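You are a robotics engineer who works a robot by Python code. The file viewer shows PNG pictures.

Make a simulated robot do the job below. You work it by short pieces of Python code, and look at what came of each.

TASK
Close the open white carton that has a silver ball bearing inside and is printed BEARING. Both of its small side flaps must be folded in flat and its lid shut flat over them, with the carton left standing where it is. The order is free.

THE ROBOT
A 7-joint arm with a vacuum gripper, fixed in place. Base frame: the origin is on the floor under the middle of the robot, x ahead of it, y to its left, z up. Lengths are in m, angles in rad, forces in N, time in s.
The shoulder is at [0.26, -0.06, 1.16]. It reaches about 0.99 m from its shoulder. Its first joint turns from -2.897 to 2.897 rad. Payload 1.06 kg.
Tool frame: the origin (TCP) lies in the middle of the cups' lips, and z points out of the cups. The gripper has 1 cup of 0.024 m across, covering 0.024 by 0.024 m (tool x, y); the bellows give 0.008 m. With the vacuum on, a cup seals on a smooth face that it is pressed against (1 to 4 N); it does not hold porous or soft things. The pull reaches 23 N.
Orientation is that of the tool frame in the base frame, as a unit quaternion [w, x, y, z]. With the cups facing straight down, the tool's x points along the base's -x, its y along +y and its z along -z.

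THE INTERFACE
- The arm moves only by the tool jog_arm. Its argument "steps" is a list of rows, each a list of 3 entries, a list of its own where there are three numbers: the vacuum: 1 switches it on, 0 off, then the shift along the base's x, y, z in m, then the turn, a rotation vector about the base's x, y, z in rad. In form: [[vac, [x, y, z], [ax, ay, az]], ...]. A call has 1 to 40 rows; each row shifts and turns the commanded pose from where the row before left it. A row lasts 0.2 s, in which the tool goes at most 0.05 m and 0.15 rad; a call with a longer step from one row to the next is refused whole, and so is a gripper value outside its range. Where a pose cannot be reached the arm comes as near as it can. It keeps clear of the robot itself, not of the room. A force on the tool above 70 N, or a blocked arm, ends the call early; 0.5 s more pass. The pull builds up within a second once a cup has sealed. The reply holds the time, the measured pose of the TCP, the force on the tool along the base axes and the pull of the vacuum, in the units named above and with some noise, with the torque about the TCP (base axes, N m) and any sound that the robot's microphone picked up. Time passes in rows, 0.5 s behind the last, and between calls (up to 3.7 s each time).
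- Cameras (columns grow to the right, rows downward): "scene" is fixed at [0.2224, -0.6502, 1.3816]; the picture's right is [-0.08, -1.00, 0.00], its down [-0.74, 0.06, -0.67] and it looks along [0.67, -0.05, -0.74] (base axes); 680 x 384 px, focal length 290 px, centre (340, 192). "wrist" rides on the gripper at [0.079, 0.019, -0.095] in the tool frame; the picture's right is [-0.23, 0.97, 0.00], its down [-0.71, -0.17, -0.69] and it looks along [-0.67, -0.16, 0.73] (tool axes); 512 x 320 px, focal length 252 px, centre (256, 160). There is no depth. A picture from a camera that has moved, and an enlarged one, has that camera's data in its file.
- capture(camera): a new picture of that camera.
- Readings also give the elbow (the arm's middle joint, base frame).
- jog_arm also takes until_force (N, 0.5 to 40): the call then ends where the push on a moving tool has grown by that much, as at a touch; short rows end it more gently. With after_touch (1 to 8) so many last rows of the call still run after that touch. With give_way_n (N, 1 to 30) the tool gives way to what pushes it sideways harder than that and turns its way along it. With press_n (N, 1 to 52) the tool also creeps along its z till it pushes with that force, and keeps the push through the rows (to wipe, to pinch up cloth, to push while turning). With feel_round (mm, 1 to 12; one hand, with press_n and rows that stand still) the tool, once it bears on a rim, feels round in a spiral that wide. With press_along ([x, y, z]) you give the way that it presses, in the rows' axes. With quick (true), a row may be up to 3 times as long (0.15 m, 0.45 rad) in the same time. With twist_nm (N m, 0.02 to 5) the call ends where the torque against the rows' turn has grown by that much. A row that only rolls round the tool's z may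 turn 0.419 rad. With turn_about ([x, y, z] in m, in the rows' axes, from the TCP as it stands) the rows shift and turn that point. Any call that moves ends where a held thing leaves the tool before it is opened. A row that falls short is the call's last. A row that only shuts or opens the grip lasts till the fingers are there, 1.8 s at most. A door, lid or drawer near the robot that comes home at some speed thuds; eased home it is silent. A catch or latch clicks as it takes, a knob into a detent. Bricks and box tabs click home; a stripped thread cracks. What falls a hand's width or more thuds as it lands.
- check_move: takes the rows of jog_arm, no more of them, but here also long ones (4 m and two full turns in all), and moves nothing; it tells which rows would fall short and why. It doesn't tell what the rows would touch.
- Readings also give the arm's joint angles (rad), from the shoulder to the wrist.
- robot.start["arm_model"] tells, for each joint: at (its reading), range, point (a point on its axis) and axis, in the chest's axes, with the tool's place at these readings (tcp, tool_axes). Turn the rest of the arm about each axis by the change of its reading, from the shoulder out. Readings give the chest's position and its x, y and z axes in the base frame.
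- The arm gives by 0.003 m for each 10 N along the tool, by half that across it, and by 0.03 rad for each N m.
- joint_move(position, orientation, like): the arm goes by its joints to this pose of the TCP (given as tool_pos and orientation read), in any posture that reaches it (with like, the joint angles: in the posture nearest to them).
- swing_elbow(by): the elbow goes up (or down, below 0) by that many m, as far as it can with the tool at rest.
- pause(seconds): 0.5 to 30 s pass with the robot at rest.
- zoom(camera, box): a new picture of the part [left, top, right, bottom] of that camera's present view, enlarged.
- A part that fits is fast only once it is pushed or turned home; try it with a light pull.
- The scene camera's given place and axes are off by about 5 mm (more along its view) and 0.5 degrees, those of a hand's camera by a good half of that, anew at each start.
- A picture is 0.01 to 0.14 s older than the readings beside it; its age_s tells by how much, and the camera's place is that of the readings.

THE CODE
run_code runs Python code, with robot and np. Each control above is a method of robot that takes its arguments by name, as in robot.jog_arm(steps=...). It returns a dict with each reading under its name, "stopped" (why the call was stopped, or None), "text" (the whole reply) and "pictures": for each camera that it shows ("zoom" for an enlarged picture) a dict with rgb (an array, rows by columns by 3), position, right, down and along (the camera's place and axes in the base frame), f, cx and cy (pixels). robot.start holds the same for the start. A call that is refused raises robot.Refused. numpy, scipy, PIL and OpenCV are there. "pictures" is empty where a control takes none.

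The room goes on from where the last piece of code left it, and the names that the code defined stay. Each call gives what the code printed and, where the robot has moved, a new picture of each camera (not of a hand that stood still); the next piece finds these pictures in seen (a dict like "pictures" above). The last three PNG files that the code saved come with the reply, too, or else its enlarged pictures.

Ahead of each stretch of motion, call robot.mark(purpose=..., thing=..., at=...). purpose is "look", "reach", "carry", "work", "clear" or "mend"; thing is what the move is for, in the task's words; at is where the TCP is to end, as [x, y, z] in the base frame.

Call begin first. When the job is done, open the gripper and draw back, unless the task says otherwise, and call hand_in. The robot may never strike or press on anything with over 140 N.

Request:
begin()

```text
The code runs in /workdir/runs/start0.
clock: 0.0
tool_pos: [0.4426, -0.3903, 1.0673]
orientation: [-0.001, 0.0, 1.0, 0.0]
force: [0.4, -0.4, -0.1]
moment: [0.02, -0.01, 0.0]
pull: 0.0
joint angles: [0.763, 0.253, -0.14, 2.309, 0.063, 0.583, -0.949]
elbow: [0.3574, -0.1606, 1.5488]
chest position: [0.2613, -0.0009, 1.1601]
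chest axes: [[1.0, 0.0002, -0.0009], [-0.0002, 1.0, 0.0008], [0.0009, -0.0008, 1.0]]
at 0 s; pictures: scene, wrist
```

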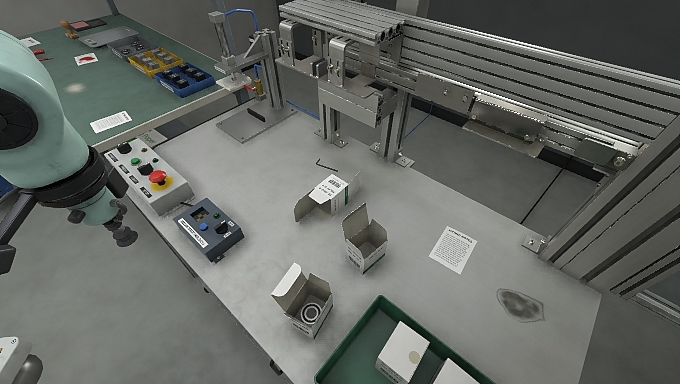

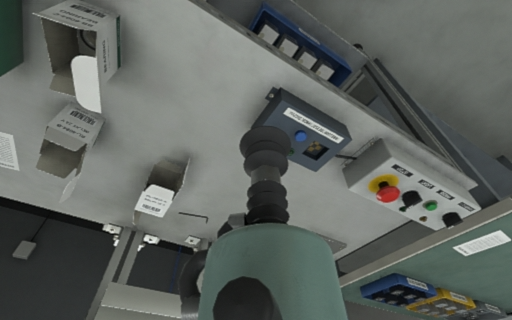

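```python
print(robot.start['text'] if 'text' in robot.start else '')
print(robot.start['arm_model'])
for k,v in robot.start['pictures'].items():
    print(k,{a:b for a,b in v.items() if a!='rgb'})
z1=robot.zoom(camera='scene',box=[255,250,355,350])
z2=robot.zoom(camera='scene',box=[280,160,410,290])
z3=robot.zoom(camera='wrist',box=[10,0,140,130])
for z in (z1,z2,z3):
    v=z['pictures']['zoom'];print(v['rgb'].shape,{a:b for a,b in v.items() if a!='rgb'})
```

```text
clock: 0.0
tool_pos: [0.4426, -0.3903, 1.0673]
orientation: [-0.001, 0.0, 1.0, 0.0]
force: [0.4, -0.4, -0.1]
moment: [0.02, -0.01, 0.0]
pull: 0.0
joint angles: [0.763, 0.253, -0.14, 2.309, 0.063, 0.583, -0.949]
elbow: [0.3574, -0.1606, 1.5488]
chest position: [0.2613, -0.0009, 1.1601]
chest axes: [[1.0, 0.0002, -0.0009], [-0.0002, 1.0, 0.0008], [0.0009, -0.0008, 1.0]]
{'at': [0.76201, 0.25307, -0.13928, 2.30872, 0.06318, 0.58294, -0.94981], 'range': [[-2.86234, 2.86234], [-1.46608, 2.05949], [-2.56563, 2.56563], [0.03491, 2.56563], [-2.86234, 2.86234], [-2.00713, 2.00713], [-3.00197, 3.00197]], 'point': [[-0.0009, -0.0592, -0.1494], [-0.0011, -0.0591, 0.0006], [0.0213, -0.0805, 0.1207], [0.0971, -0.1605, 0.3912], [0.156, -0.2384, 0.3151], [0.1807, -0.3898, 0.1071], [0.1807, -0.3898, 0.0371]], 'axis': [[0.0009, -0.0008, -1.0], [0.6904, 0.7234, 0.0001], [0.1803, -0.1722, 0.9684], [0.7809, 0.6237, -0.0345], [0.3212, -0.4483, -0.8342], [0.8132, 0.582, 0.0003], [0.0009, -0.0007, -1.0]], 'slides': [False, False, False, False, False, False, False], 'tcp': [0.1809, -0.3899, -0.0909], 'tool_axes': [[-1.0, -0.0002, -0.0009], [-0.0002, 1.0, -0.0007], [0.0009, -0.0007, -1.0]]}
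scene {'position': array([ 0.2224, -0.6502,  1.3816]), 'right': array([-0.0765, -0.9971,  0.    ]), 'down': array([-0.7392,  0.0567, -0.6711]), 'along': array([ 0.6691, -0.0513, -0.7414]), 'f': 290.0, 'cx': 340.0, 'cy': 192.0, 'age_s': 0.086}
wrist {'position': array([ 0.3643, -0.3716,  1.162 ]), 'right': array([ 2.336e-01,  9.723e-01, -2.000e-04]), 'down': array([ 0.7083, -0.17  ,  0.6852]), 'along': array([ 0.6662, -0.1602, -0.7284]), 'f': 252.5, 'cx': 256.0, 'cy': 160.0, 'age_s': 0.045}
(384, 680, 3) {'position': array([ 0.2224, -0.6502,  1.3816]), 'right': array([-0.0765, -0.9971,  0.    ]), 'down': array([-0.7392,  0.0567, -0.6711]), 'along': array([ 0.6691, -0.0513, -0.7414]), 'f': 1113.5, 'cx': 474.4, 'cy': -222.7, 'age_s': 0.086}
(384, 680, 3) {'position': array([ 0.2224, -0.6502,  1.3816]), 'right': array([-0.0765, -0.9971,  0.    ]), 'down': array([-0.7392,  0.0567, -0.6711]), 'along': array([ 0.6691, -0.0513, -0.7414]), 'f': 856.6, 'cx': 325.2, 'cy': 94.5, 'age_s': 0.086}
(320, 512, 3) {'position': array([ 0.3643, -0.3716,  1.162 ]), 'right': array([ 2.336e-01,  9.723e-01, -2.000e-04]), 'down': array([ 0.7083, -0.17  ,  0.6852]), 'along': array([ 0.6662, -0.1602, -0.7284]), 'f': 621.6, 'cx': 630.2, 'cy': 393.8, 'age_s': 0.045}
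at 0 s; pictures: 002_zoom.png, 003_zoom.png, 004_zoom.png
```

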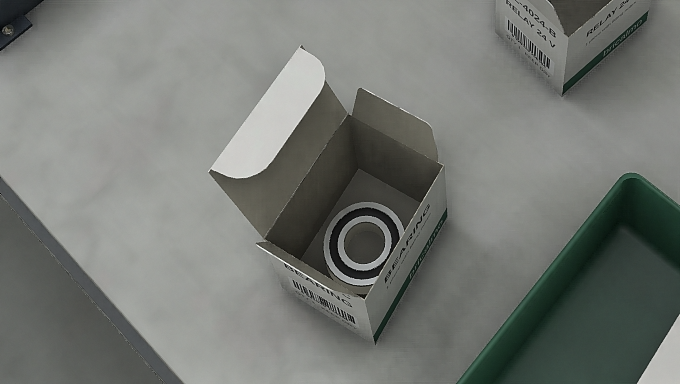

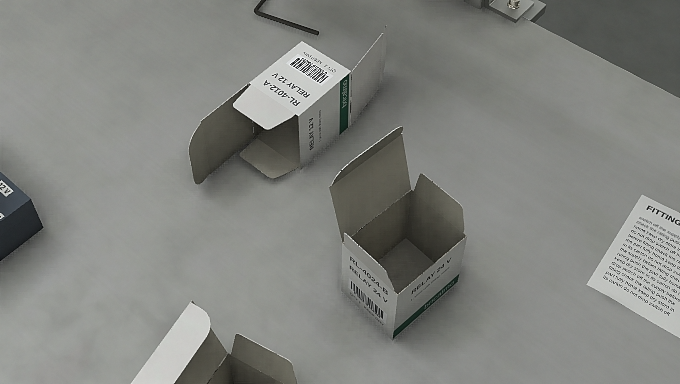

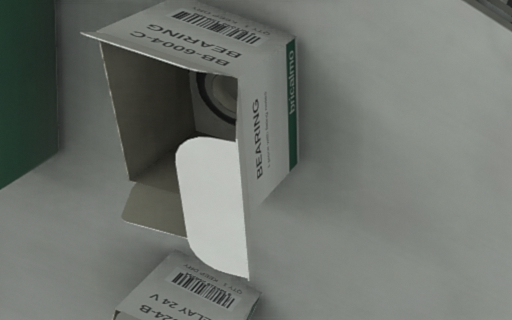

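```python
from PIL import Image
import cv2
zs=robot.zoom(camera='scene',box=[265,258,345,344])['pictures']['zoom']
zw=robot.zoom(camera='wrist',box=[25,0,125,120])['pictures']['zoom']
for n,v in (('zs',zs),('zw',zw)):
    print({a:b for a,b in v.items() if a!='rgb'})
    im=Image.fromarray(v['rgb']); im=im.resize((im.width*2,im.height*2),Image.LANCZOS); im.save(n+'.png')
```

```text
{'position': array([ 0.2224, -0.6502,  1.3816]), 'right': array([-0.0765, -0.9971,  0.    ]), 'down': array([-0.7392,  0.0567, -0.6711]), 'along': array([ 0.6691, -0.0513, -0.7414]), 'f': 1294.8, 'cx': 496.3, 'cy': -294.7, 'age_s': 0.086}
{'position': array([ 0.3643, -0.3716,  1.162 ]), 'right': array([ 2.336e-01,  9.723e-01, -2.000e-04]), 'down': array([ 0.7083, -0.17  ,  0.6852]), 'along': array([ 0.6662, -0.1602, -0.7284]), 'f': 673.5, 'cx': 682.7, 'cy': 426.7, 'age_s': 0.045}
at 0 s; pictures: zs.png, zw.png
```

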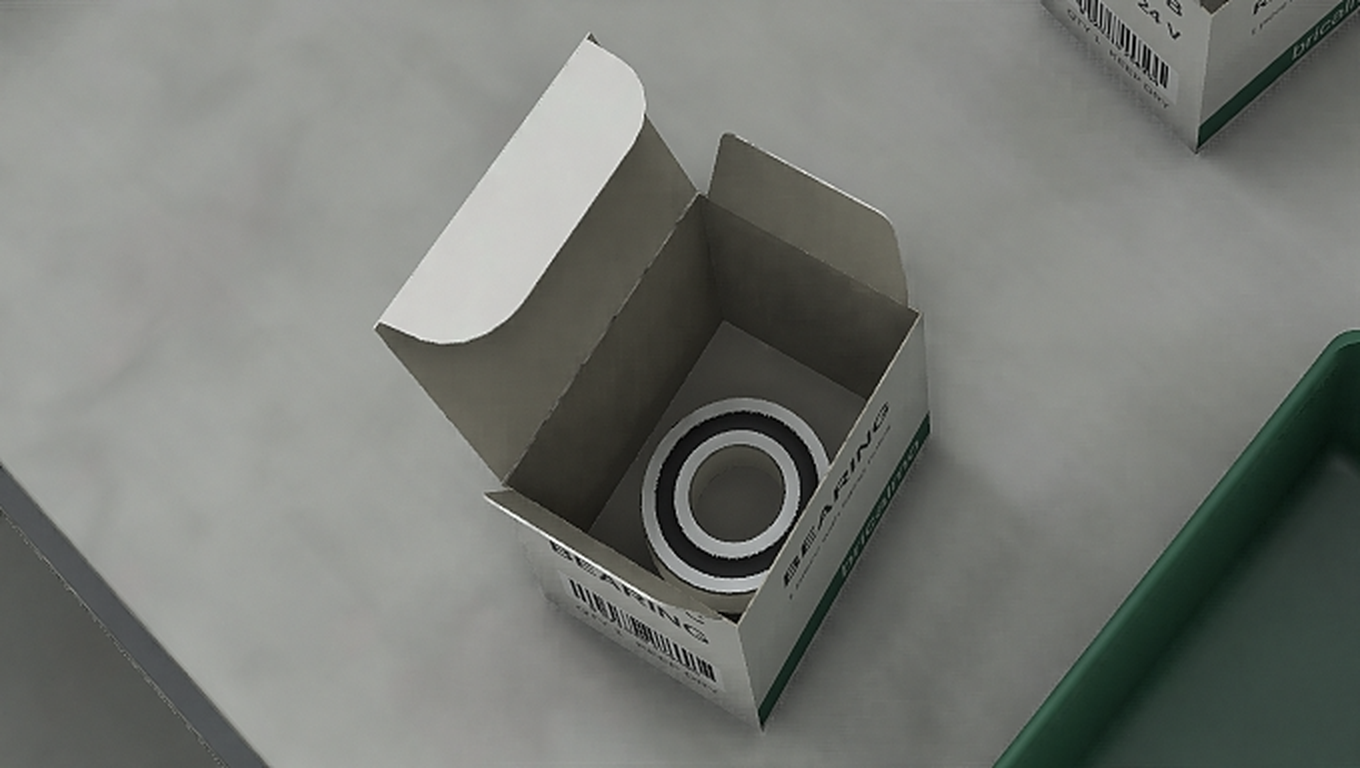

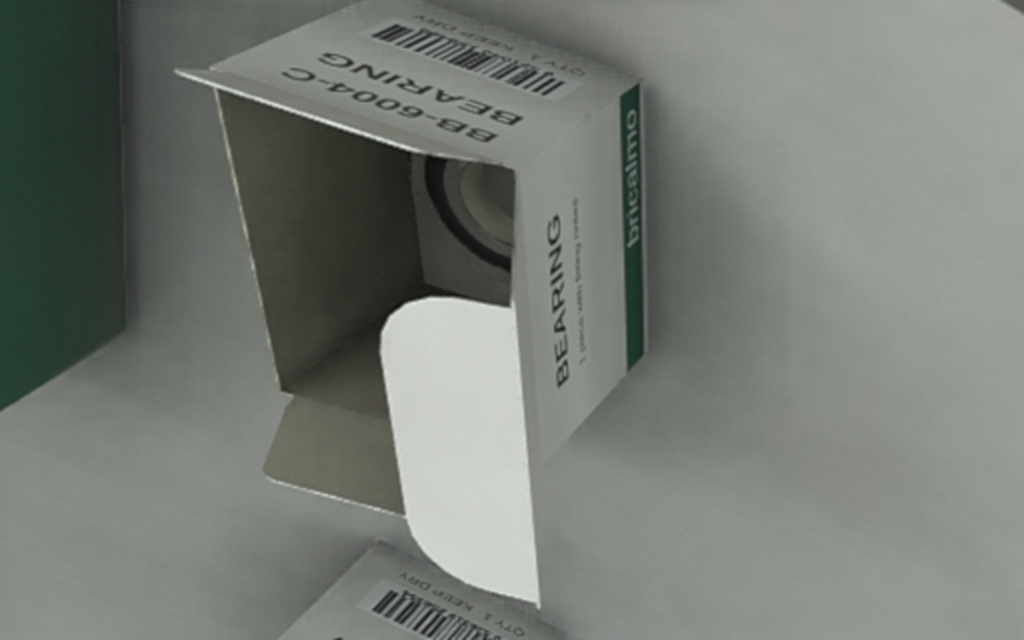

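```python
def ray(c,u,v,s=1):
    u=(u+0.5)/s-0.5 if False else u/s; v=v/s
    d=np.array(c['along'])+np.array(c['right'])*(u-c['cx'])/c['f']+np.array(c['down'])*(v-c['cy'])/c['f']
    return np.array(c['position']),d/np.linalg.norm(d)
def tri(rays):
    A=np.zeros((3,3));b=np.zeros(3)
    for p,d in rays:
        M=np.eye(3)-np.outer(d,d);A+=M;b+=M@p
    x=np.linalg.solve(A,b)
    return x,[np.linalg.norm(np.cross(x-p,d)) for p,d in rays]
def proj(c,X,s=1):
    q=np.array(X)-np.array(c['position'])
    z=q@np.array(c['along'])
    return np.stack([c['cx']+c['f']*(q@np.array(c['right']))/z,c['cy']+c['f']*(q@np.array(c['down']))/z],-1)*s
np.set_printoptions(precision=4,suppress=True)
P={'A':((505,485),(516,168)),'B':((699,192),(545,460)),'C':((920,313),(280,390)),'D':((738,625),(212,68)),'A0':((548,597),(642,80)),'Ln':((375,327),(512,307)),'Lf':((590,35),(540,606)),'Fn_h':((486,495),(505,165)),'Ff_f':((889,217),(265,475))}
T={}
for k,(a,b) in P.items():
    x,e=tri([ray(zs,*a,2),ray(zw,*b,2)]);T[k]=x;print(k,x,np.array(e))
for a,b in ('AB','BC','CD','DA'):print(a,b,np.linalg.norm(T[a]-T[b]))
print(np.linalg.norm(T['Ln']-T['A']),np.linalg.norm(T['Lf']-T['B']))
```

```text
A [ 0.4124 -0.5673  0.8576] [0.0035 0.0035]
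B [ 0.4727 -0.6058  0.8546] [0.0033 0.0033]
C [ 0.441  -0.6516  0.8588] [0.003 0.003]
D [ 0.3819 -0.613   0.8596] [0.0036 0.0036]
A0 [ 0.4123 -0.567   0.7902] [0.0038 0.0038]
Ln [ 0.4249 -0.5502  0.9096] [0.0027 0.0027]
Lf [ 0.4837 -0.5885  0.9076] [0.0022 0.0022]
Fn_h [ 0.4096 -0.5648  0.8636] [0.0025 0.0025]
Ff_f [ 0.4505 -0.6465  0.8845] [0.0028 0.0028]
A B 0.0715679496987542
B C 0.05585942024412049
C D 0.07054241973793245
D A 0.0550235292507951
0.056065932352487365 0.056816249530050746
at 0 s; pictures: none, as the robot has not moved
```

```python
def zsave(cam,box,name,s=2):
    v=robot.zoom(camera=cam,box=box)['pictures']['zoom']
    im=Image.fromarray(v['rgb']); im=im.resize((im.width*s,im.height*s),Image.LANCZOS); im.save(name+'.png')
    return v
zg=zsave('scene',[40,160,170,260],'zg')
zc=zsave('scene',[360,305,490,384],'zc')
zwc=zsave('wrist',[200,110,340,250],'zwc')
tcp=np.array(robot.start['tool_pos'])
print(proj(zg,tcp,2),proj(zwc,tcp,2))
for h in (0.01,0.02,0.03,0.04,0.05,0.06,0.08,0.1): print(h,proj(zg,tcp+[0,0,h],2),proj(zwc,tcp+[0,0,h],2))
```

```text
[810.1639 627.4055] [449.1885 170.4837]
0.01 [775.6384 593.7131] [449.2429 234.5516]
0.02 [739.6593 558.6021] [449.3044 307.1376]
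0.03 [702.1329 521.9811] [449.3747 390.0615]
0.04 [662.9571 483.7506] [449.4558 485.7013]
0.05 [622.0208 443.8021] [449.5504 597.2246]
0.06 [579.2025 402.0169] [449.6621 728.9465]
0.08 [487.376  312.4061] [ 449.9596 1079.7908]
0.1 [386.2516 213.7218] [ 450.4261 1629.9033]
at 0 s; pictures: zg.png, zc.png, zwc.png
```

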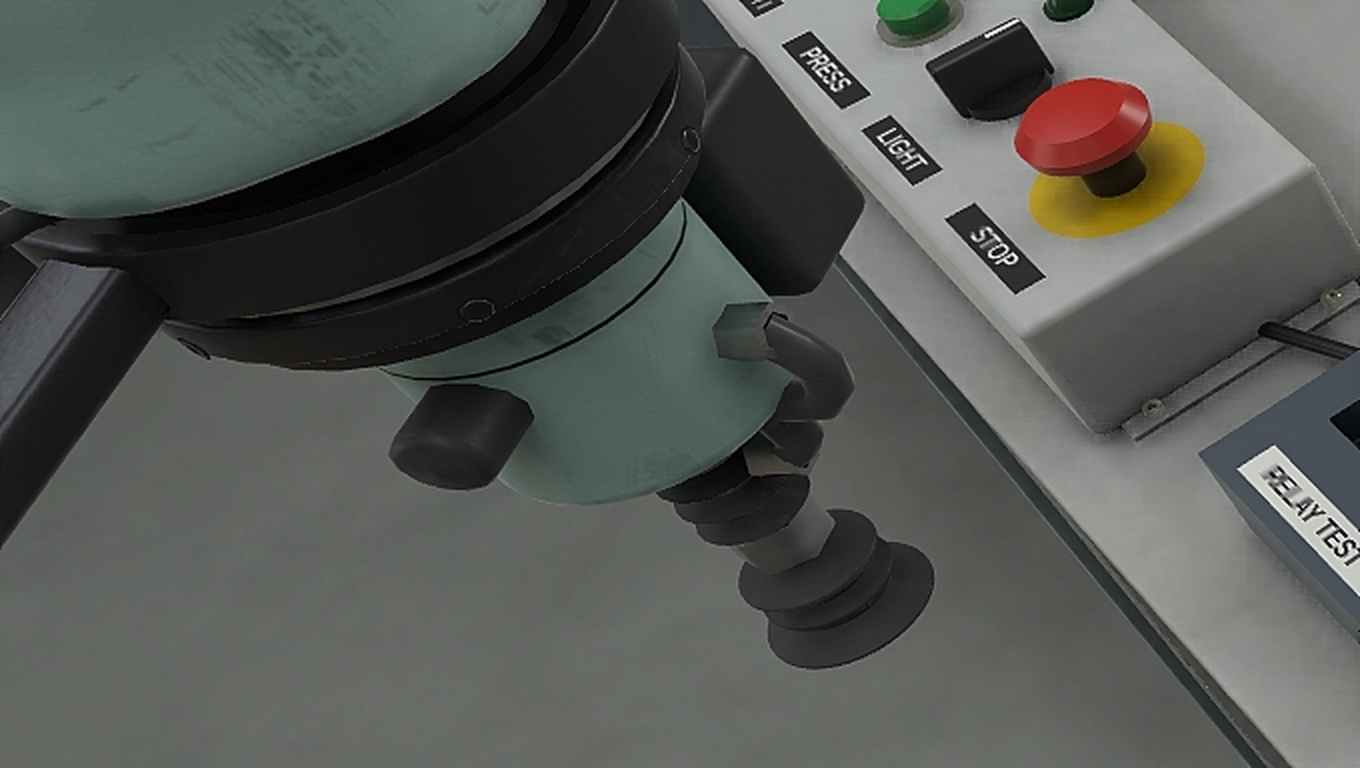

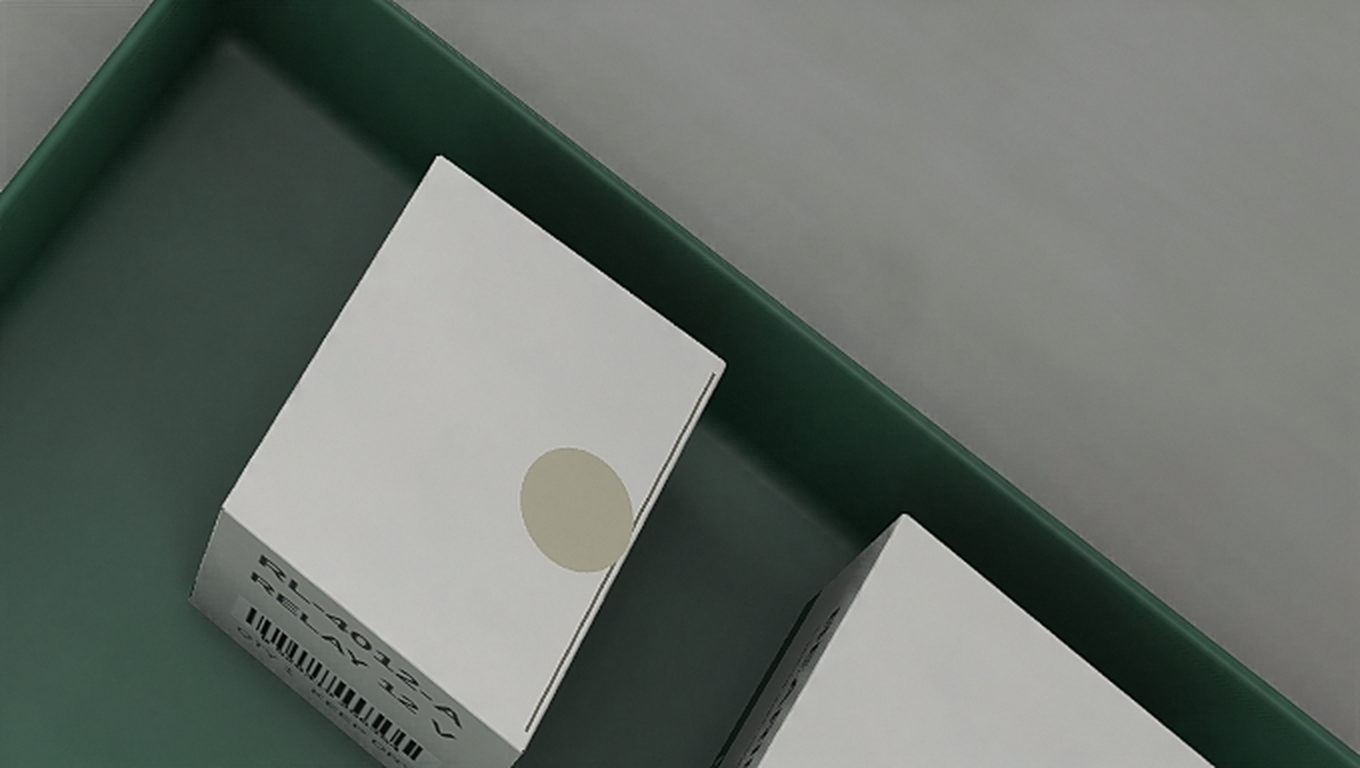

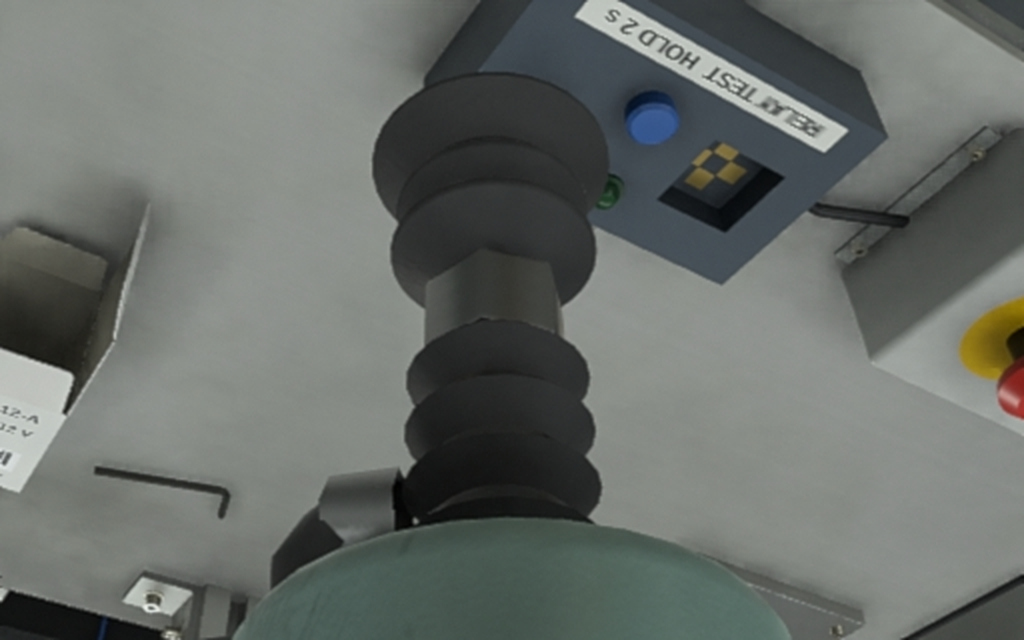

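```python
s_relay=zsave('scene',[165,185,265,270],'s_relay')
s_mid=zsave('scene',[285,150,415,280],'s_mid')
w_mid=zsave('wrist',[25,95,215,235],'w_mid')
```

```text
at 0 s; pictures: s_relay.png, s_mid.png, w_mid.png
```

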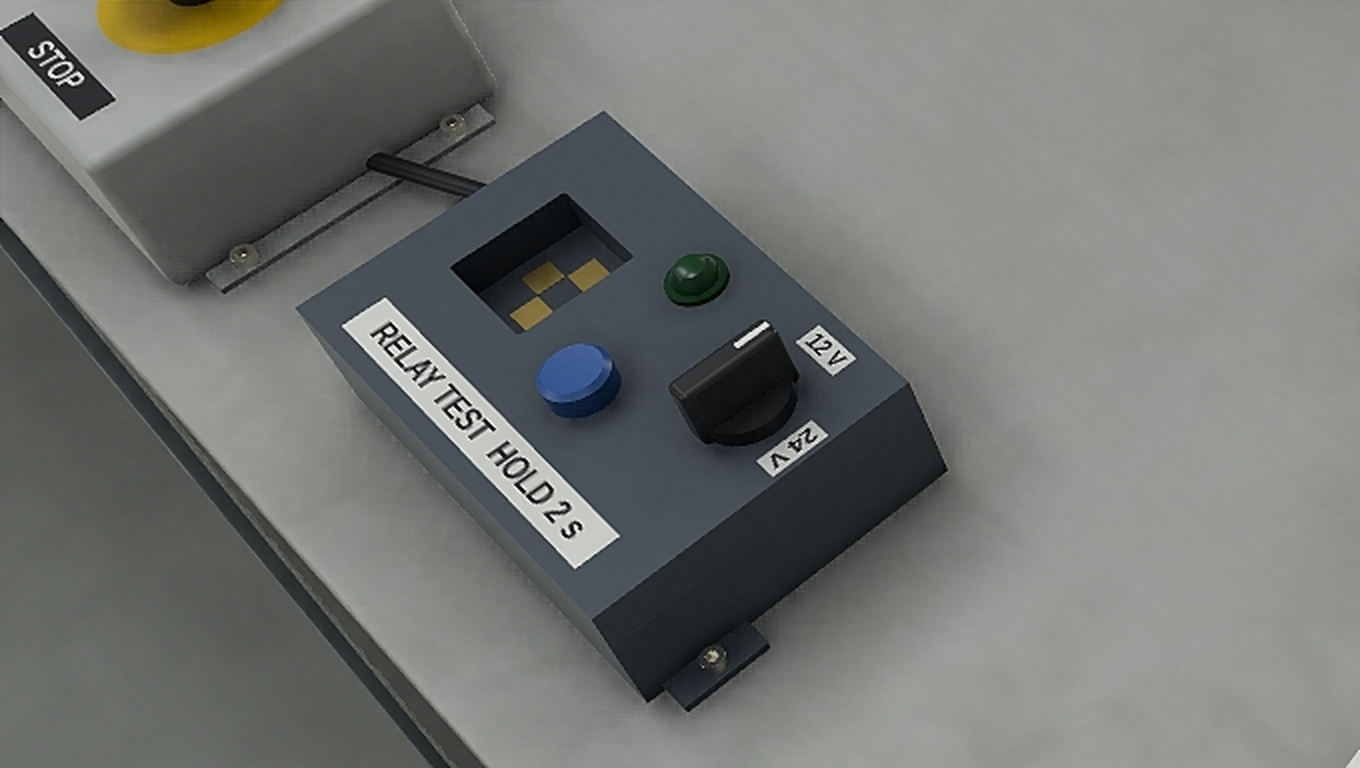

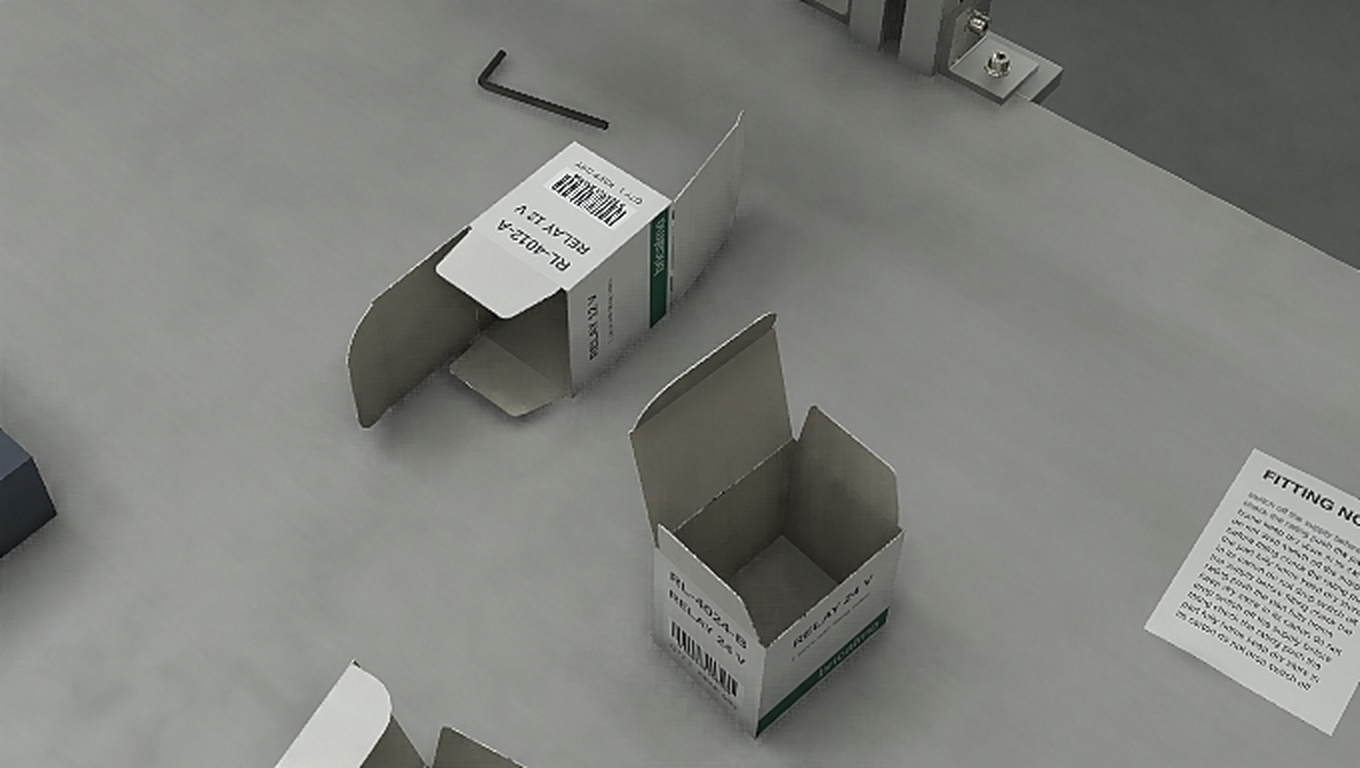

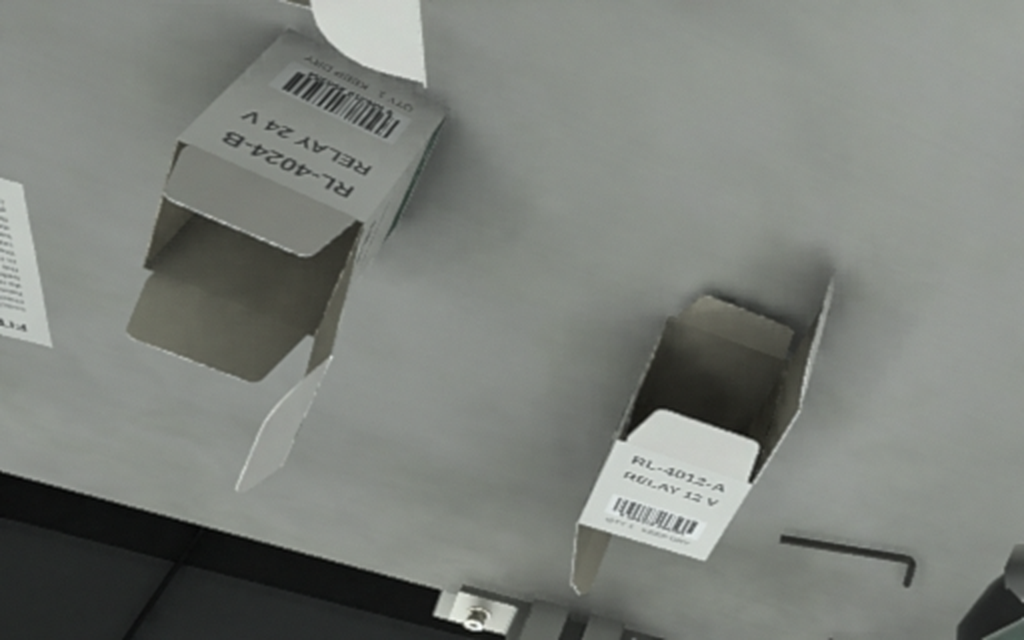

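```python
from scipy.spatial.transform import Rotation as Rot
from scipy.optimize import least_squares
def corr(c,d):
    R=np.array([c['right'],c['down'],c['along']]).T
    U,_,Vt=np.linalg.svd(R);R=U@Vt
    R2=R@Rot.from_rotvec(d[3:6]).as_matrix()
    o=dict(c);o['position']=np.array(c['position'])+R@d[:3];o['right'],o['down'],o['along']=R2.T
    return o
def isw(c): return np.linalg.norm(np.array(c['position'])-[0.2224,-0.6502,1.3816])>0.01
LM=[[(s_relay,a),(zwc,b)] for a,b in [((342,326),(848,130)),((386,298),(825,153)),((620,538),(575,16)),((297,308),(887,135)),((604,112),(722,283)),((451,268),(783,177)),((567,193),(726,231)),((634,257),(659,197))]]
LM+=[[(s_mid,a),(w_mid,b)] for a,b in [((608,126),(781,539)),((503,52),(908,585)),((575,142),(706,560)),((670,201),(579,523)),((568,290),(617,440)),((1255,449),(52,347)),((1145,628),(22,184)),((765,648),(180,141)),((903,531),(145,267)),((757,738),(288,30))]]
names=['x','y','yaw','zt','L','W','H','la','ll','ta','tl','fna','ffa','fl']
b0=np.array([0.427,-0.61,-0.575,0.857,0.071,0.055,0.068,np.radians(110),0.055,np.radians(95),0.02,np.radians(100),np.radians(100),0.026])
def frame(b):
    u=np.array([np.cos(b[2]),np.sin(b[2]),0]);v=np.array([-np.sin(b[2]),np.cos(b[2]),0]);return np.array([b[0],b[1],b[3]]),u,v,np.array([0,0,1.])
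def model(b):
    o,u,v,w=frame(b);L,W,H,la,ll,ta,tl,fna,ffa,fl=b[4:14]
    M={'A':o-u*L/2+v*W/2,'B':o+u*L/2+v*W/2,'C':o+u*L/2-v*W/2,'D':o-u*L/2-v*W/2}
    for k in 'ABCD':M[k+'0']=M[k]-w*H
    dl=-v*np.cos(la)+w*np.sin(la);dt=-v*np.cos(la-ta)+w*np.sin(la-ta)
    M['Ln']=M['A']+dl*ll;M['Lf']=M['B']+dl*ll;M['Tn']=M['Ln']+dt*tl;M['Tf']=M['Lf']+dt*tl
    dn=u*np.cos(fna)+w*np.sin(fna);df=-u*np.cos(ffa)+w*np.sin(ffa)
    M['NA']=M['A']+dn*fl;M['ND']=M['D']+dn*fl;M['FB']=M['B']+df*fl;M['FC']=M['C']+df*fl
    return M
PO=[(zs,'A',(505,485)),(zs,'B',(699,192)),(zs,'C',(920,313)),(zs,'D',(738,625)),(zs,'D0',(762,731)),(zs,'C0',(930,434)),(zs,'Ln',(375,327)),(zs,'Lf',(590,34)),
    (zw,'D',(211,68)),(zw,'C',(279,391)),(zw,'A0',(643,80)),(zw,'B0',(649,352)),(zw,'Ln',(512,307)),(zw,'Lf',(540,607))]
LO=[(zs,'Tn','Tf',(540,277)),(zs,'Tn','Tf',(620,163)),(zw,'Tn','Tf',(384,365)),(zw,'Tn','Tf',(403,497)),
    (zs,'FB','FC',(745,139)),(zs,'FB','FC',(875,208)),(zw,'FB','FC',(285,484)),(zw,'FB','FC',(400,515)),
    (zs,'NA','ND',(500,505)),(zs,'NA','ND',(650,598)),(zw,'NA','ND',(200,81)),(zw,'NA','ND',(400,143))]
CUP=[(zwc,p) for p in [(373,165),(609,168),(495,72),(400,107),(580,102),(385,205),(600,200)]]+[(zg,p) for p in [(934,578),(768,630),(820,668),(900,633),(915,546),(860,659)]]
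tcp0=np.array(robot.start['tool_pos'])
def res(p,parts=False):
    ds,dw,b=p[:6],p[6:12],p[12:]
    cache={}
    def C(c):
        if id(c) not in cache: cache[id(c)]=corr(c,dw if isw(c) else ds)
        return cache[id(c)]
    r1=[];r2=[];r3=[];r4=[]
    for l in LM:
        X,_=tri([ray(C(c),*q,2) for c,q in l])
        for c,q in l:r1+=list((proj(C(c),X,2)-q)/1.2)
    M=model(b)
    for c,k,q in PO:r2+=list((proj(C(c),M[k],2)-q)/2)
    for c,k1,k2,q in LO:
        a=proj(C(c),M[k1],2);e=proj(C(c),M[k2],2)-a;e/=np.linalg.norm(e);r3.append((e[0]*(q[1]-a[1])-e[1]*(q[0]-a[0]))/2)
    for c,q in CUP:
        o,d=ray(C(c),*q,2);X=o+d*(tcp0[2]+0.0005-o[2])/d[2];r4.append((np.linalg.norm((X-tcp0)[:2])-0.012)/0.0004)
    r5=list(ds/[.005,.005,.008,.009,.009,.009])+list(dw/[.003,.003,.004,.005,.005,.005])
    if parts:return [np.array(r) for r in (r1,r2,r3,r4,r5)]
    return np.array(r1+r2+r3+r4+r5)
S=least_squares(res,np.r_[np.zeros(12),b0],x_scale=0.01,loss='soft_l1')
p=S.x;ds,dw,b=p[:6],p[6:12],p[12:]
sd=np.sqrt(np.diag(np.linalg.inv(S.jac.T@S.jac)))
print(ds,dw)
for n,x,s in zip(names,b,sd[12:]):print(n,round(np.degrees(x),1) if n in('yaw','la','ta','fna','ffa') else round(x,4),round(s,4))
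for r in res(p,True):print(np.round(r,1))
```

```text
[-0.0089  0.0041  0.0054  0.0009 -0.0042 -0.0021] [-0.004  -0.0003  0.0056 -0.0042 -0.0019 -0.0009]
x 0.4241 0.0014
y -0.6012 0.0025
yaw -33.0 0.0054
zt 0.8712 0.0028
L 0.0674 0.0008
W 0.053 0.0007
H 0.0645 0.0013
la 112.5 0.0106
ll 0.053 0.0009
ta 105.1 0.0302
tl 0.0217 0.0004
fna 110.5 0.0125
ffa 101.4 0.0373
fl 0.0253 0.0012
[-0.1 -0.3 -0.1 -0.2 -0.3 -1.1 -0.3 -0.8  0.  -0.6 -0.1 -0.4  0.3  1.
  0.3  0.7  0.1  0.3  0.1  0.2 -0.  -0.1 -0.  -0.1  0.1  0.2  0.1  0.1
  0.1  0.5  0.1  0.3 -0.1 -0.4 -0.1 -0.4 -0.  -0.  -0.  -0.  -0.  -0.2
 -0.  -0.1  0.1  0.3  0.1  0.2  0.1  0.6  0.2  0.6 -0.  -0.1 -0.  -0.1
  0.   0.1  0.   0.1 -0.  -0.5 -0.2 -0.6  0.   0.2  0.1  0.2 -0.   0.2
  0.1  0.2]
[-0.2 -0.5 -0.1  0.1  0.8  0.1  0.4  0.3  0.2 -1.1 -0.9  0.8 -0.4  1.
  0.  -0.9  0.3  0.4  0.1  0.3  0.2  0.5 -1.  -1.4  0.6 -3.3 -0.9  0.8]
[-0.2  0.2 -0.3  0.3 -0.  -0.  -0.   0.1 -0.3  0.4 -1.   0.8]
[ 0.2  0.1  0.4  0.2  0.1  0.3  0.7  0.3  0.4  0.1 -0.3  0.8  0.5]
[-1.8  0.8  0.7  0.1 -0.5 -0.2 -1.3 -0.1  1.4 -0.8 -0.4 -0.2]
at 0 s; pictures: none, as the robot has not moved
```

```python
cur=np.array(robot.start['tool_pos']);last=robot.start
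def rows_to(pts,rots=None,vac=0):
    R=[];q=cur.copy()
    for i,x in enumerate(pts):
        R.append([vac,[float(a) for a in (np.array(x)-q)],[0,0,0] if rots is None else [float(a) for a in rots[i]]]);q=np.array(x)
    return R
def go(pts,rots=None,**kw):
    global cur,last
    r=robot.jog_arm(steps=rows_to(pts,rots),**kw);last=r
    cur=np.array(pts[-1]) if not r['stopped'] else np.array(r['tool_pos'])
    print(r['text']);print('aim',np.array(pts[-1]));return r
def ease(n): t=np.arange(1,n+1)/n; return 0.5*t+0.5*(3*t**2-2*t**3)
o,u,v,w=frame(b)
goal=o-u*0.068-v*0.003;goal[2]=0.93
mid=cur+(goal-cur)*0.62
s=ease(5);pts=[cur+(mid-cur)*t for t in s];rots=[[0,0,np.radians(-21)*d] for d in np.diff(np.r_[0,s])]
print(goal,mid)
print(robot.check_move(steps=rows_to(pts+[goal,goal-[0,0,.05],o+u*0.07+w*.02,o+v*0.07+w*.04],rots+[[0,0,np.radians(-12)]]+[[0,0,0]]*3))['text'])
robot.mark(purpose='reach',thing='near side flap of the BEARING carton',at=[float(a) for a in goal])
r=go(pts,rots)
```

```text
[ 0.3654 -0.5666  0.93  ] [ 0.3948 -0.4996  0.9822]
every row is in reach
clock: 2.2
tool_pos: [0.3935, -0.4986, 0.9834]
orientation: [0.0, 0.183, 0.983, 0.0]
force: [0.1, -0.2, 0.2]
moment: [0.02, 0.02, 0.0]
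pull: 0.1
joint angles: [0.993, 0.574, -0.169, 2.082, 0.194, 0.496, -0.941]
elbow: [0.3939, -0.2785, 1.4859]
joints allow a turn about the tool's z of: [4.712, -3.316]
chest position: [0.2612, -0.0013, 1.1601]
chest axes: [[1.0, 0.0, -0.0009], [0.0001, 1.0, 0.0011], [0.0009, -0.0011, 1.0]]
aim [ 0.3948 -0.4996  0.9822]
at 2 s; pictures: scene, wrist
```

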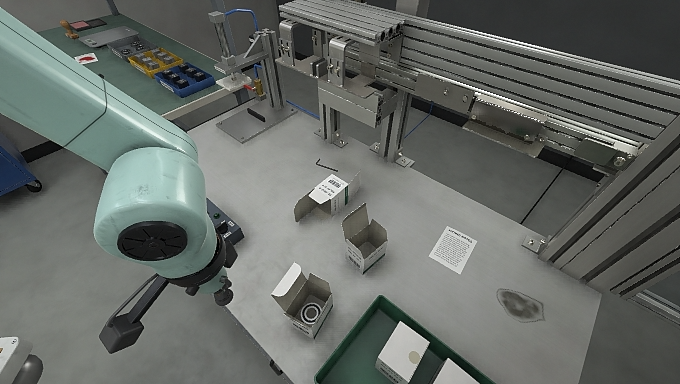

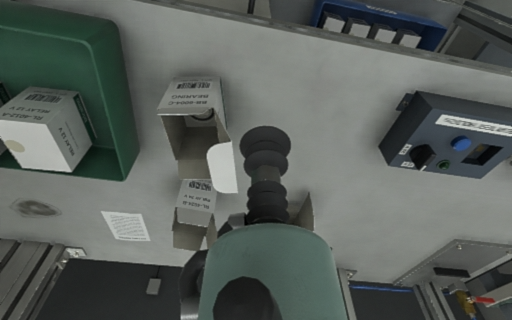

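```python
w2=zsave('wrist',[140,68,260,200],'w2')
w2r=zsave('wrist',[370,80,512,185],'w2r')
g2=zsave('scene',[175,245,255,315],'g2')
rr=robot.capture(camera='wrist');print(rr['text']);tcp1=np.array(rr.get('tool_pos',last['tool_pos']))
print(w2['position'],seen['wrist']['position'])
M=model(b)
for k in M:print(k,proj(corr(w2,dw),M[k],2))
print(proj(corr(g2,ds),tcp1,2))
```

```text
taken
[ 0.3265 -0.4521  1.0775] [ 0.3265 -0.4521  1.0775]
A [589.5918 196.822 ]
B [629.6522 451.1371]
C [399.7275 455.0615]
D [314.3785 202.7239]
A0 [622.8041  44.1605]
B0 [652.428 283.887]
C0 [455.1218 287.8191]
D0 [393.054   49.6864]
Ln [678.5458 358.2642]
Lf [707.5684 619.1616]
Tn [543.6366 371.853 ]
Tf [598.6561 631.8359]
NA [566.3555 227.1462]
ND [261.07   233.5367]
FB [621.4976 546.7839]
FC [379.1299 550.5236]
[817.5748 582.8673]
at 2 s; pictures: w2.png, w2r.png, g2.png
```

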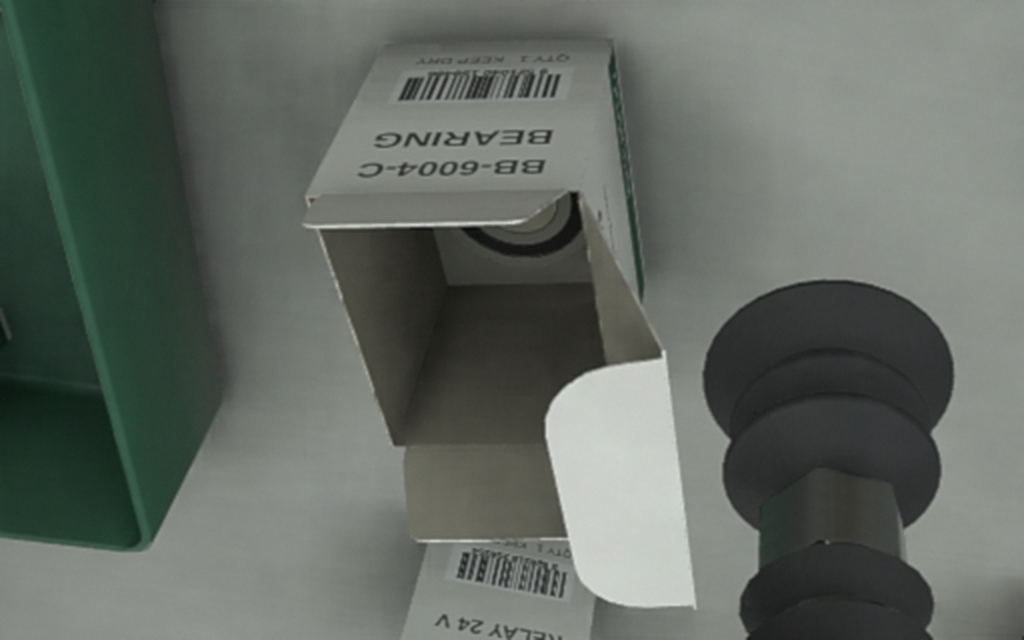

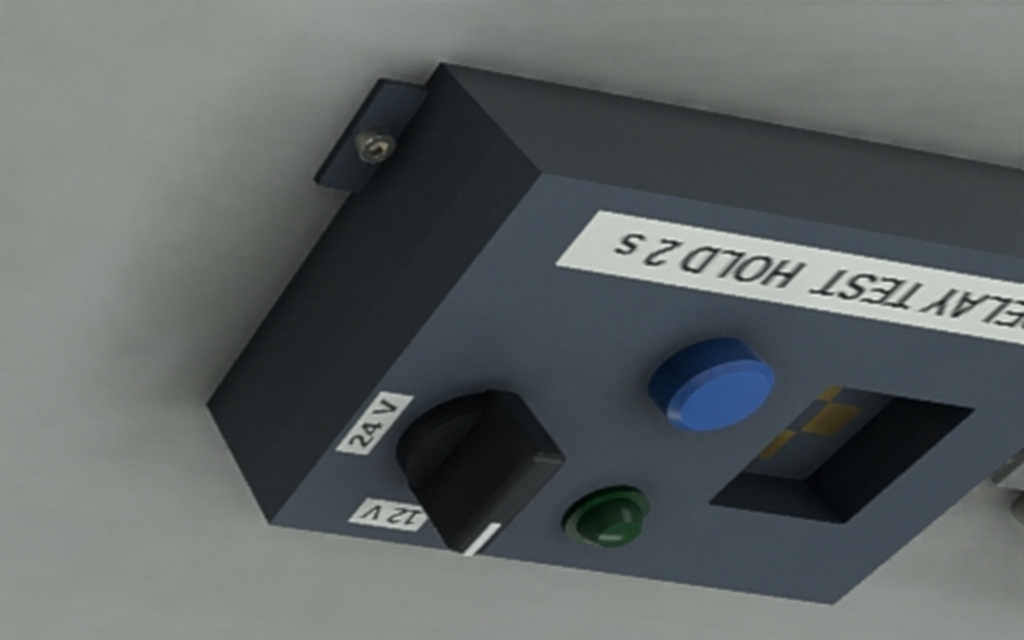

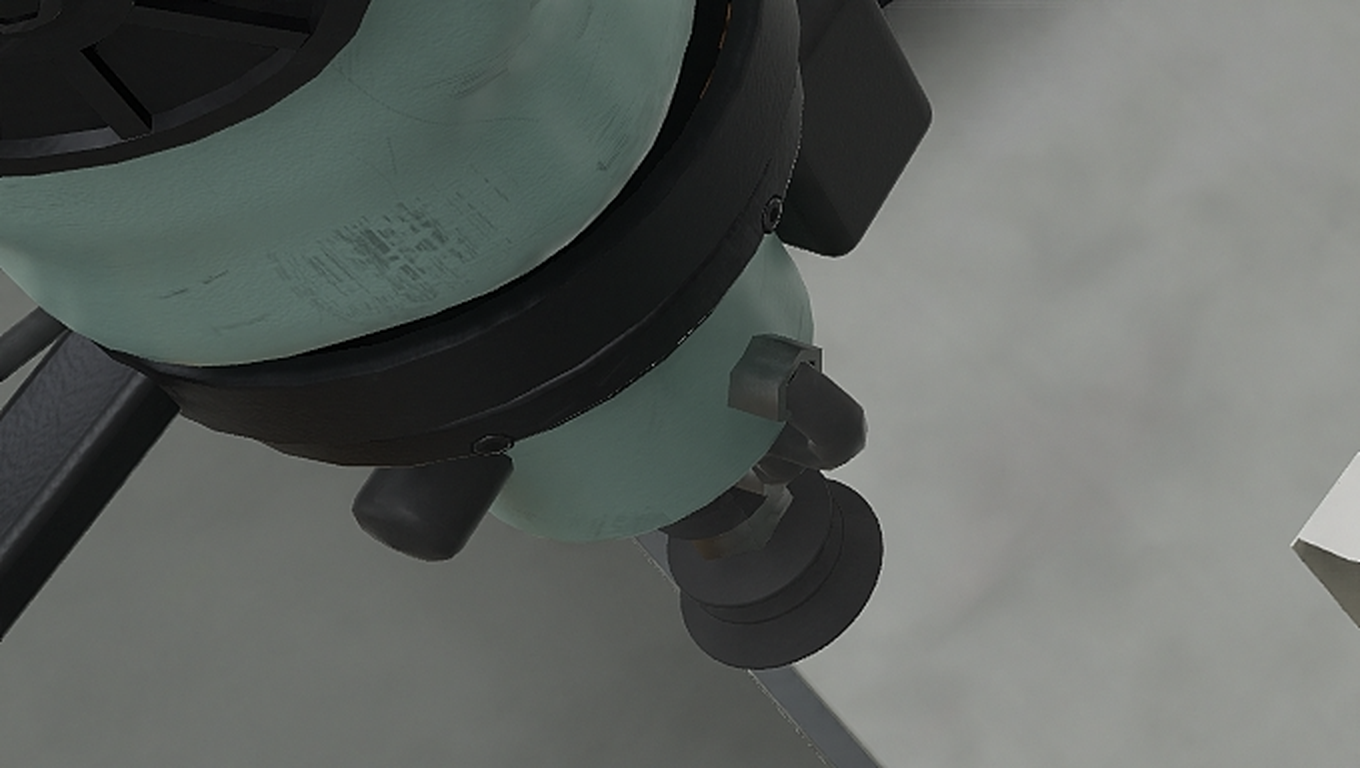

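```python
LM[2].append((w2r,(556,264)));LM[4].append((w2r,(833,603)));LM[5].append((w2r,(974,409)));LM[6].append((w2r,(843,523)));LM[7].append((w2r,(709,504)))
LM+=[[(s_relay,a),(w2r,c)] for a,c in [((577,569),(599,210)),((593,619),(542,173)),((908,380),(271,524)),((947,469),(207,404)),((647,702),(442,63))]]
PO=[x for x in PO if not (x[0] is zw and x[1]=='Ln')]
PO+=[(w2,'D',(306,197)),(w2,'A',(581,191)),(w2,'C',(393,446)),(w2,'A0',(613,39)),(w2,'D0',(385,43)),(w2,'Ln',(665,351)),(w2,'Lf',(696,609))]
LO+=[(w2,'Tn','Tf',(548,445)),(w2,'Tn','Tf',(571,550)),(w2,'FB','FC',(425,541)),(w2,'FB','FC',(560,539)),(w2,'NA','ND',(320,226)),(w2,'NA','ND',(510,222))]
poses=[tcp0,tcp1]
for c in (zs,zw,zg,zwc,s_relay,s_mid,w_mid):c['k']=0
for c in (w2,w2r,g2):c['k']=1
CUP+=[(w2,q) for q in [(703,376),(954,374),(833,280),(740,311),(920,310)]]+[(g2,q) for q in [(883,548),(681,605),(760,669),(850,629),(860,492),(705,651)]]
def res(p,parts=False):
    ds,dw,b,pe=p[:6],p[6:12],p[12:26],p[26:].reshape(-1,6)
    cache={}
    def C(c):
        if id(c) not in cache:
            x=corr(c,dw if isw(c) else ds)
            if isw(c):
                k=c['k'];R=Rot.from_rotvec(pe[k,3:]).as_matrix()
                x['position']=poses[k]+pe[k,:3]+R@(x['position']-poses[k])
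                for a in('right','down','along'):x[a]=R@x[a]
            cache[id(c)]=x
        return cache[id(c)]
    r1=[];r2=[];r3=[];r4=[]
    for l in LM:
        X,_=tri([ray(C(c),*q,2) for c,q in l])
        for c,q in l:r1+=list((proj(C(c),X,2)-q)/1.2)
    M=model(b)
    for c,k,q in PO:r2+=list((proj(C(c),M[k],2)-q)/2)
    for c,k1,k2,q in LO:
        a=proj(C(c),M[k1],2);e=proj(C(c),M[k2],2)-a;e/=np.linalg.norm(e);r3.append((e[0]*(q[1]-a[1])-e[1]*(q[0]-a[0]))/2)
    for c,q in CUP:
        t=poses[c['k']]+pe[c['k'],:3]
        o,d=ray(C(c),*q,2);X=o+d*(t[2]+0.0005-o[2])/d[2];r4.append((np.linalg.norm((X-t)[:2])-0.012)/0.0004)
    r5=list(ds/[.005,.005,.008,.009,.009,.009])+list(dw/[.003,.003,.004,.005,.005,.005])+list((pe/[.001,.001,.001,.002,.002,.002]).ravel())
    if parts:return [np.array(r) for r in (r1,r2,r3,r4,r5)]
    return np.array(r1+r2+r3+r4+r5)
def fit(p0):
    global p,ds,dw,b,pe
    S=least_squares(res,p0,x_scale=0.01,loss='soft_l1',f_scale=2)
    p=S.x;ds,dw,b,pe=p[:6],p[6:12],p[12:26],p[26:].reshape(-1,6)
    sd=np.sqrt(np.diag(np.linalg.inv(S.jac.T@S.jac)))
    print(ds,dw);print(pe)
    for n,x,s in zip(names,b,sd[12:]):print(n,round(np.degrees(x),1) if n in('yaw','la','ta','fna','ffa') else round(x,4),round(s,4))
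    for r in res(p,True):print(np.round(r,1))
fit(np.r_[p,np.zeros(12)])
```

```text
[-0.004   0.0048  0.0047  0.0018 -0.0086 -0.0009] [-0.0042 -0.0001  0.0056 -0.006  -0.0012 -0.0001]
[[-0.0002 -0.0014 -0.0008  0.0007  0.0004 -0.0011]
 [ 0.0003  0.0012  0.001  -0.0014 -0.0008  0.0011]]
x 0.4244 0.0011
y -0.6033 0.0015
yaw -33.1 0.0048
zt 0.8688 0.0017
L 0.0678 0.0005
W 0.0534 0.0004
H 0.0647 0.0008
la 112.3 0.0072
ll 0.0531 0.0005
ta 104.5 0.0248
tl 0.022 0.0003
fna 110.2 0.0085
ffa 101.1 0.0256
fl 0.0256 0.0007
[-0.1 -0.5 -0.1 -0.4 -0.3 -1.2 -0.3 -0.9  0.  -1.3 -0.1 -1.   0.   0.1
  0.2  0.8  0.2  0.6 -0.1  0.4  0.   0.5 -0.2 -0.3  0.6  0.2  0.6 -0.7
  0.   1.6 -0.5  0.1 -0.2  0.5 -0.6 -0.8 -0.6 -0.1 -0.6  1.  -0.  -1.8
 -0.1 -0.2 -0.1 -0.2  0.1  0.2  0.1  0.2 -0.  -0.  -0.  -0.   0.1  0.4
  0.1  0.4  0.1  0.6  0.2  0.6  0.   0.2  0.   0.1  0.   0.3  0.1  0.3
 -0.  -0.5 -0.2 -0.5  0.   0.3  0.1  0.3 -0.   0.1  0.   0.1 -0.  -0.
 -0.  -0.   0.1  0.1  0.3  0.1  0.4  0.3  0.6  0.2  0.2  0.3  0.4  0.2
  0.1  0.1  0.2  0.1]
[-0.5 -0.8 -0.1 -0.1  0.8  0.1  0.   0.2  0.5 -1.1 -0.3  0.8 -0.6  1.
  0.1 -0.8  0.4 -0.1  0.4  0.1  0.3 -0.2 -0.7 -1.8 -0.2  0.3  0.2 -0.3
 -0.7 -0.1 -0.4  0.6  0.5  0.3  0.2  0.9 -0.1 -0.5 -0.1  0.1]
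[-0.2  0.1 -0.4  0.3  0.1 -0.  -0.2 -0.2 -0.1  0.5 -1.1  0.5  0.1  0.1
  0.2  0.2  0.1  0.2]
[ 0.3  0.1 -0.8 -0.5 -0.8  1.   1.2  0.8  0.4 -0.2 -0.2  1.6  0.4 -0.1
  0.7  2.   0.9  1.5 -0.2  1.2  0.3  0.8  0.8  0.5]
[-0.8  1.   0.6  0.2 -1.  -0.1 -1.4 -0.   1.4 -1.2 -0.2 -0.  -0.2 -1.4
 -0.8  0.4  0.2 -0.5  0.3  1.2  1.  -0.7 -0.4  0.5]
at 2 s; pictures: none, as the robot has not moved
```

```python
o,u,v,w=frame(b)
def Wd(a,c,h): return o+u*a/1000+v*c/1000+w*h/1000
def Lc(x): q=np.array(x)-o; return np.array([q@u,q@v,q@w])*1000
goal=Wd(-63,-3,19)
ctrl=Wd(-70,5,62)
s=ease(6);p0=cur.copy()
pts=[(1-t)**2*p0+2*t*(1-t)*ctrl+t*t*goal for t in s];rots=[[0,0,np.radians(-12)*d] for d in np.diff(np.r_[0,s])]
robot.mark(purpose='reach',thing='near side flap of the BEARING carton',at=[float(a) for a in goal])
r=go(pts,rots);print(Lc(r['tool_pos']))
w3=zsave('wrist',[170,90,370,250],'w3')
g3=zsave('scene',[245,258,345,350],'g3')
```

```text
clock: 3.8
tool_pos: [0.3699, -0.5707, 0.8869]
orientation: [-0.002, 0.284, 0.959, 0.0]
force: [-0.2, 0.1, 0.0]
moment: [-0.02, 0.01, 0.0]
pull: 0.0
joint angles: [1.119, 0.862, -0.148, 1.841, 0.255, 0.457, -0.869]
elbow: [0.4028, -0.3666, 1.3976]
joints allow a turn about the tool's z of: [4.538, -3.316]
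chest position: [0.2608, -0.0018, 1.1597]
chest axes: [[1.0, 0.0, -0.0009], [0.0, 1.0, 0.0013], [0.0009, -0.0013, 1.0]]
aim [ 0.37   -0.5715  0.8878]
[-63.5169  -2.4003  18.075 ]
at 4 s; pictures: scene, wrist, w3.png, g3.png
```

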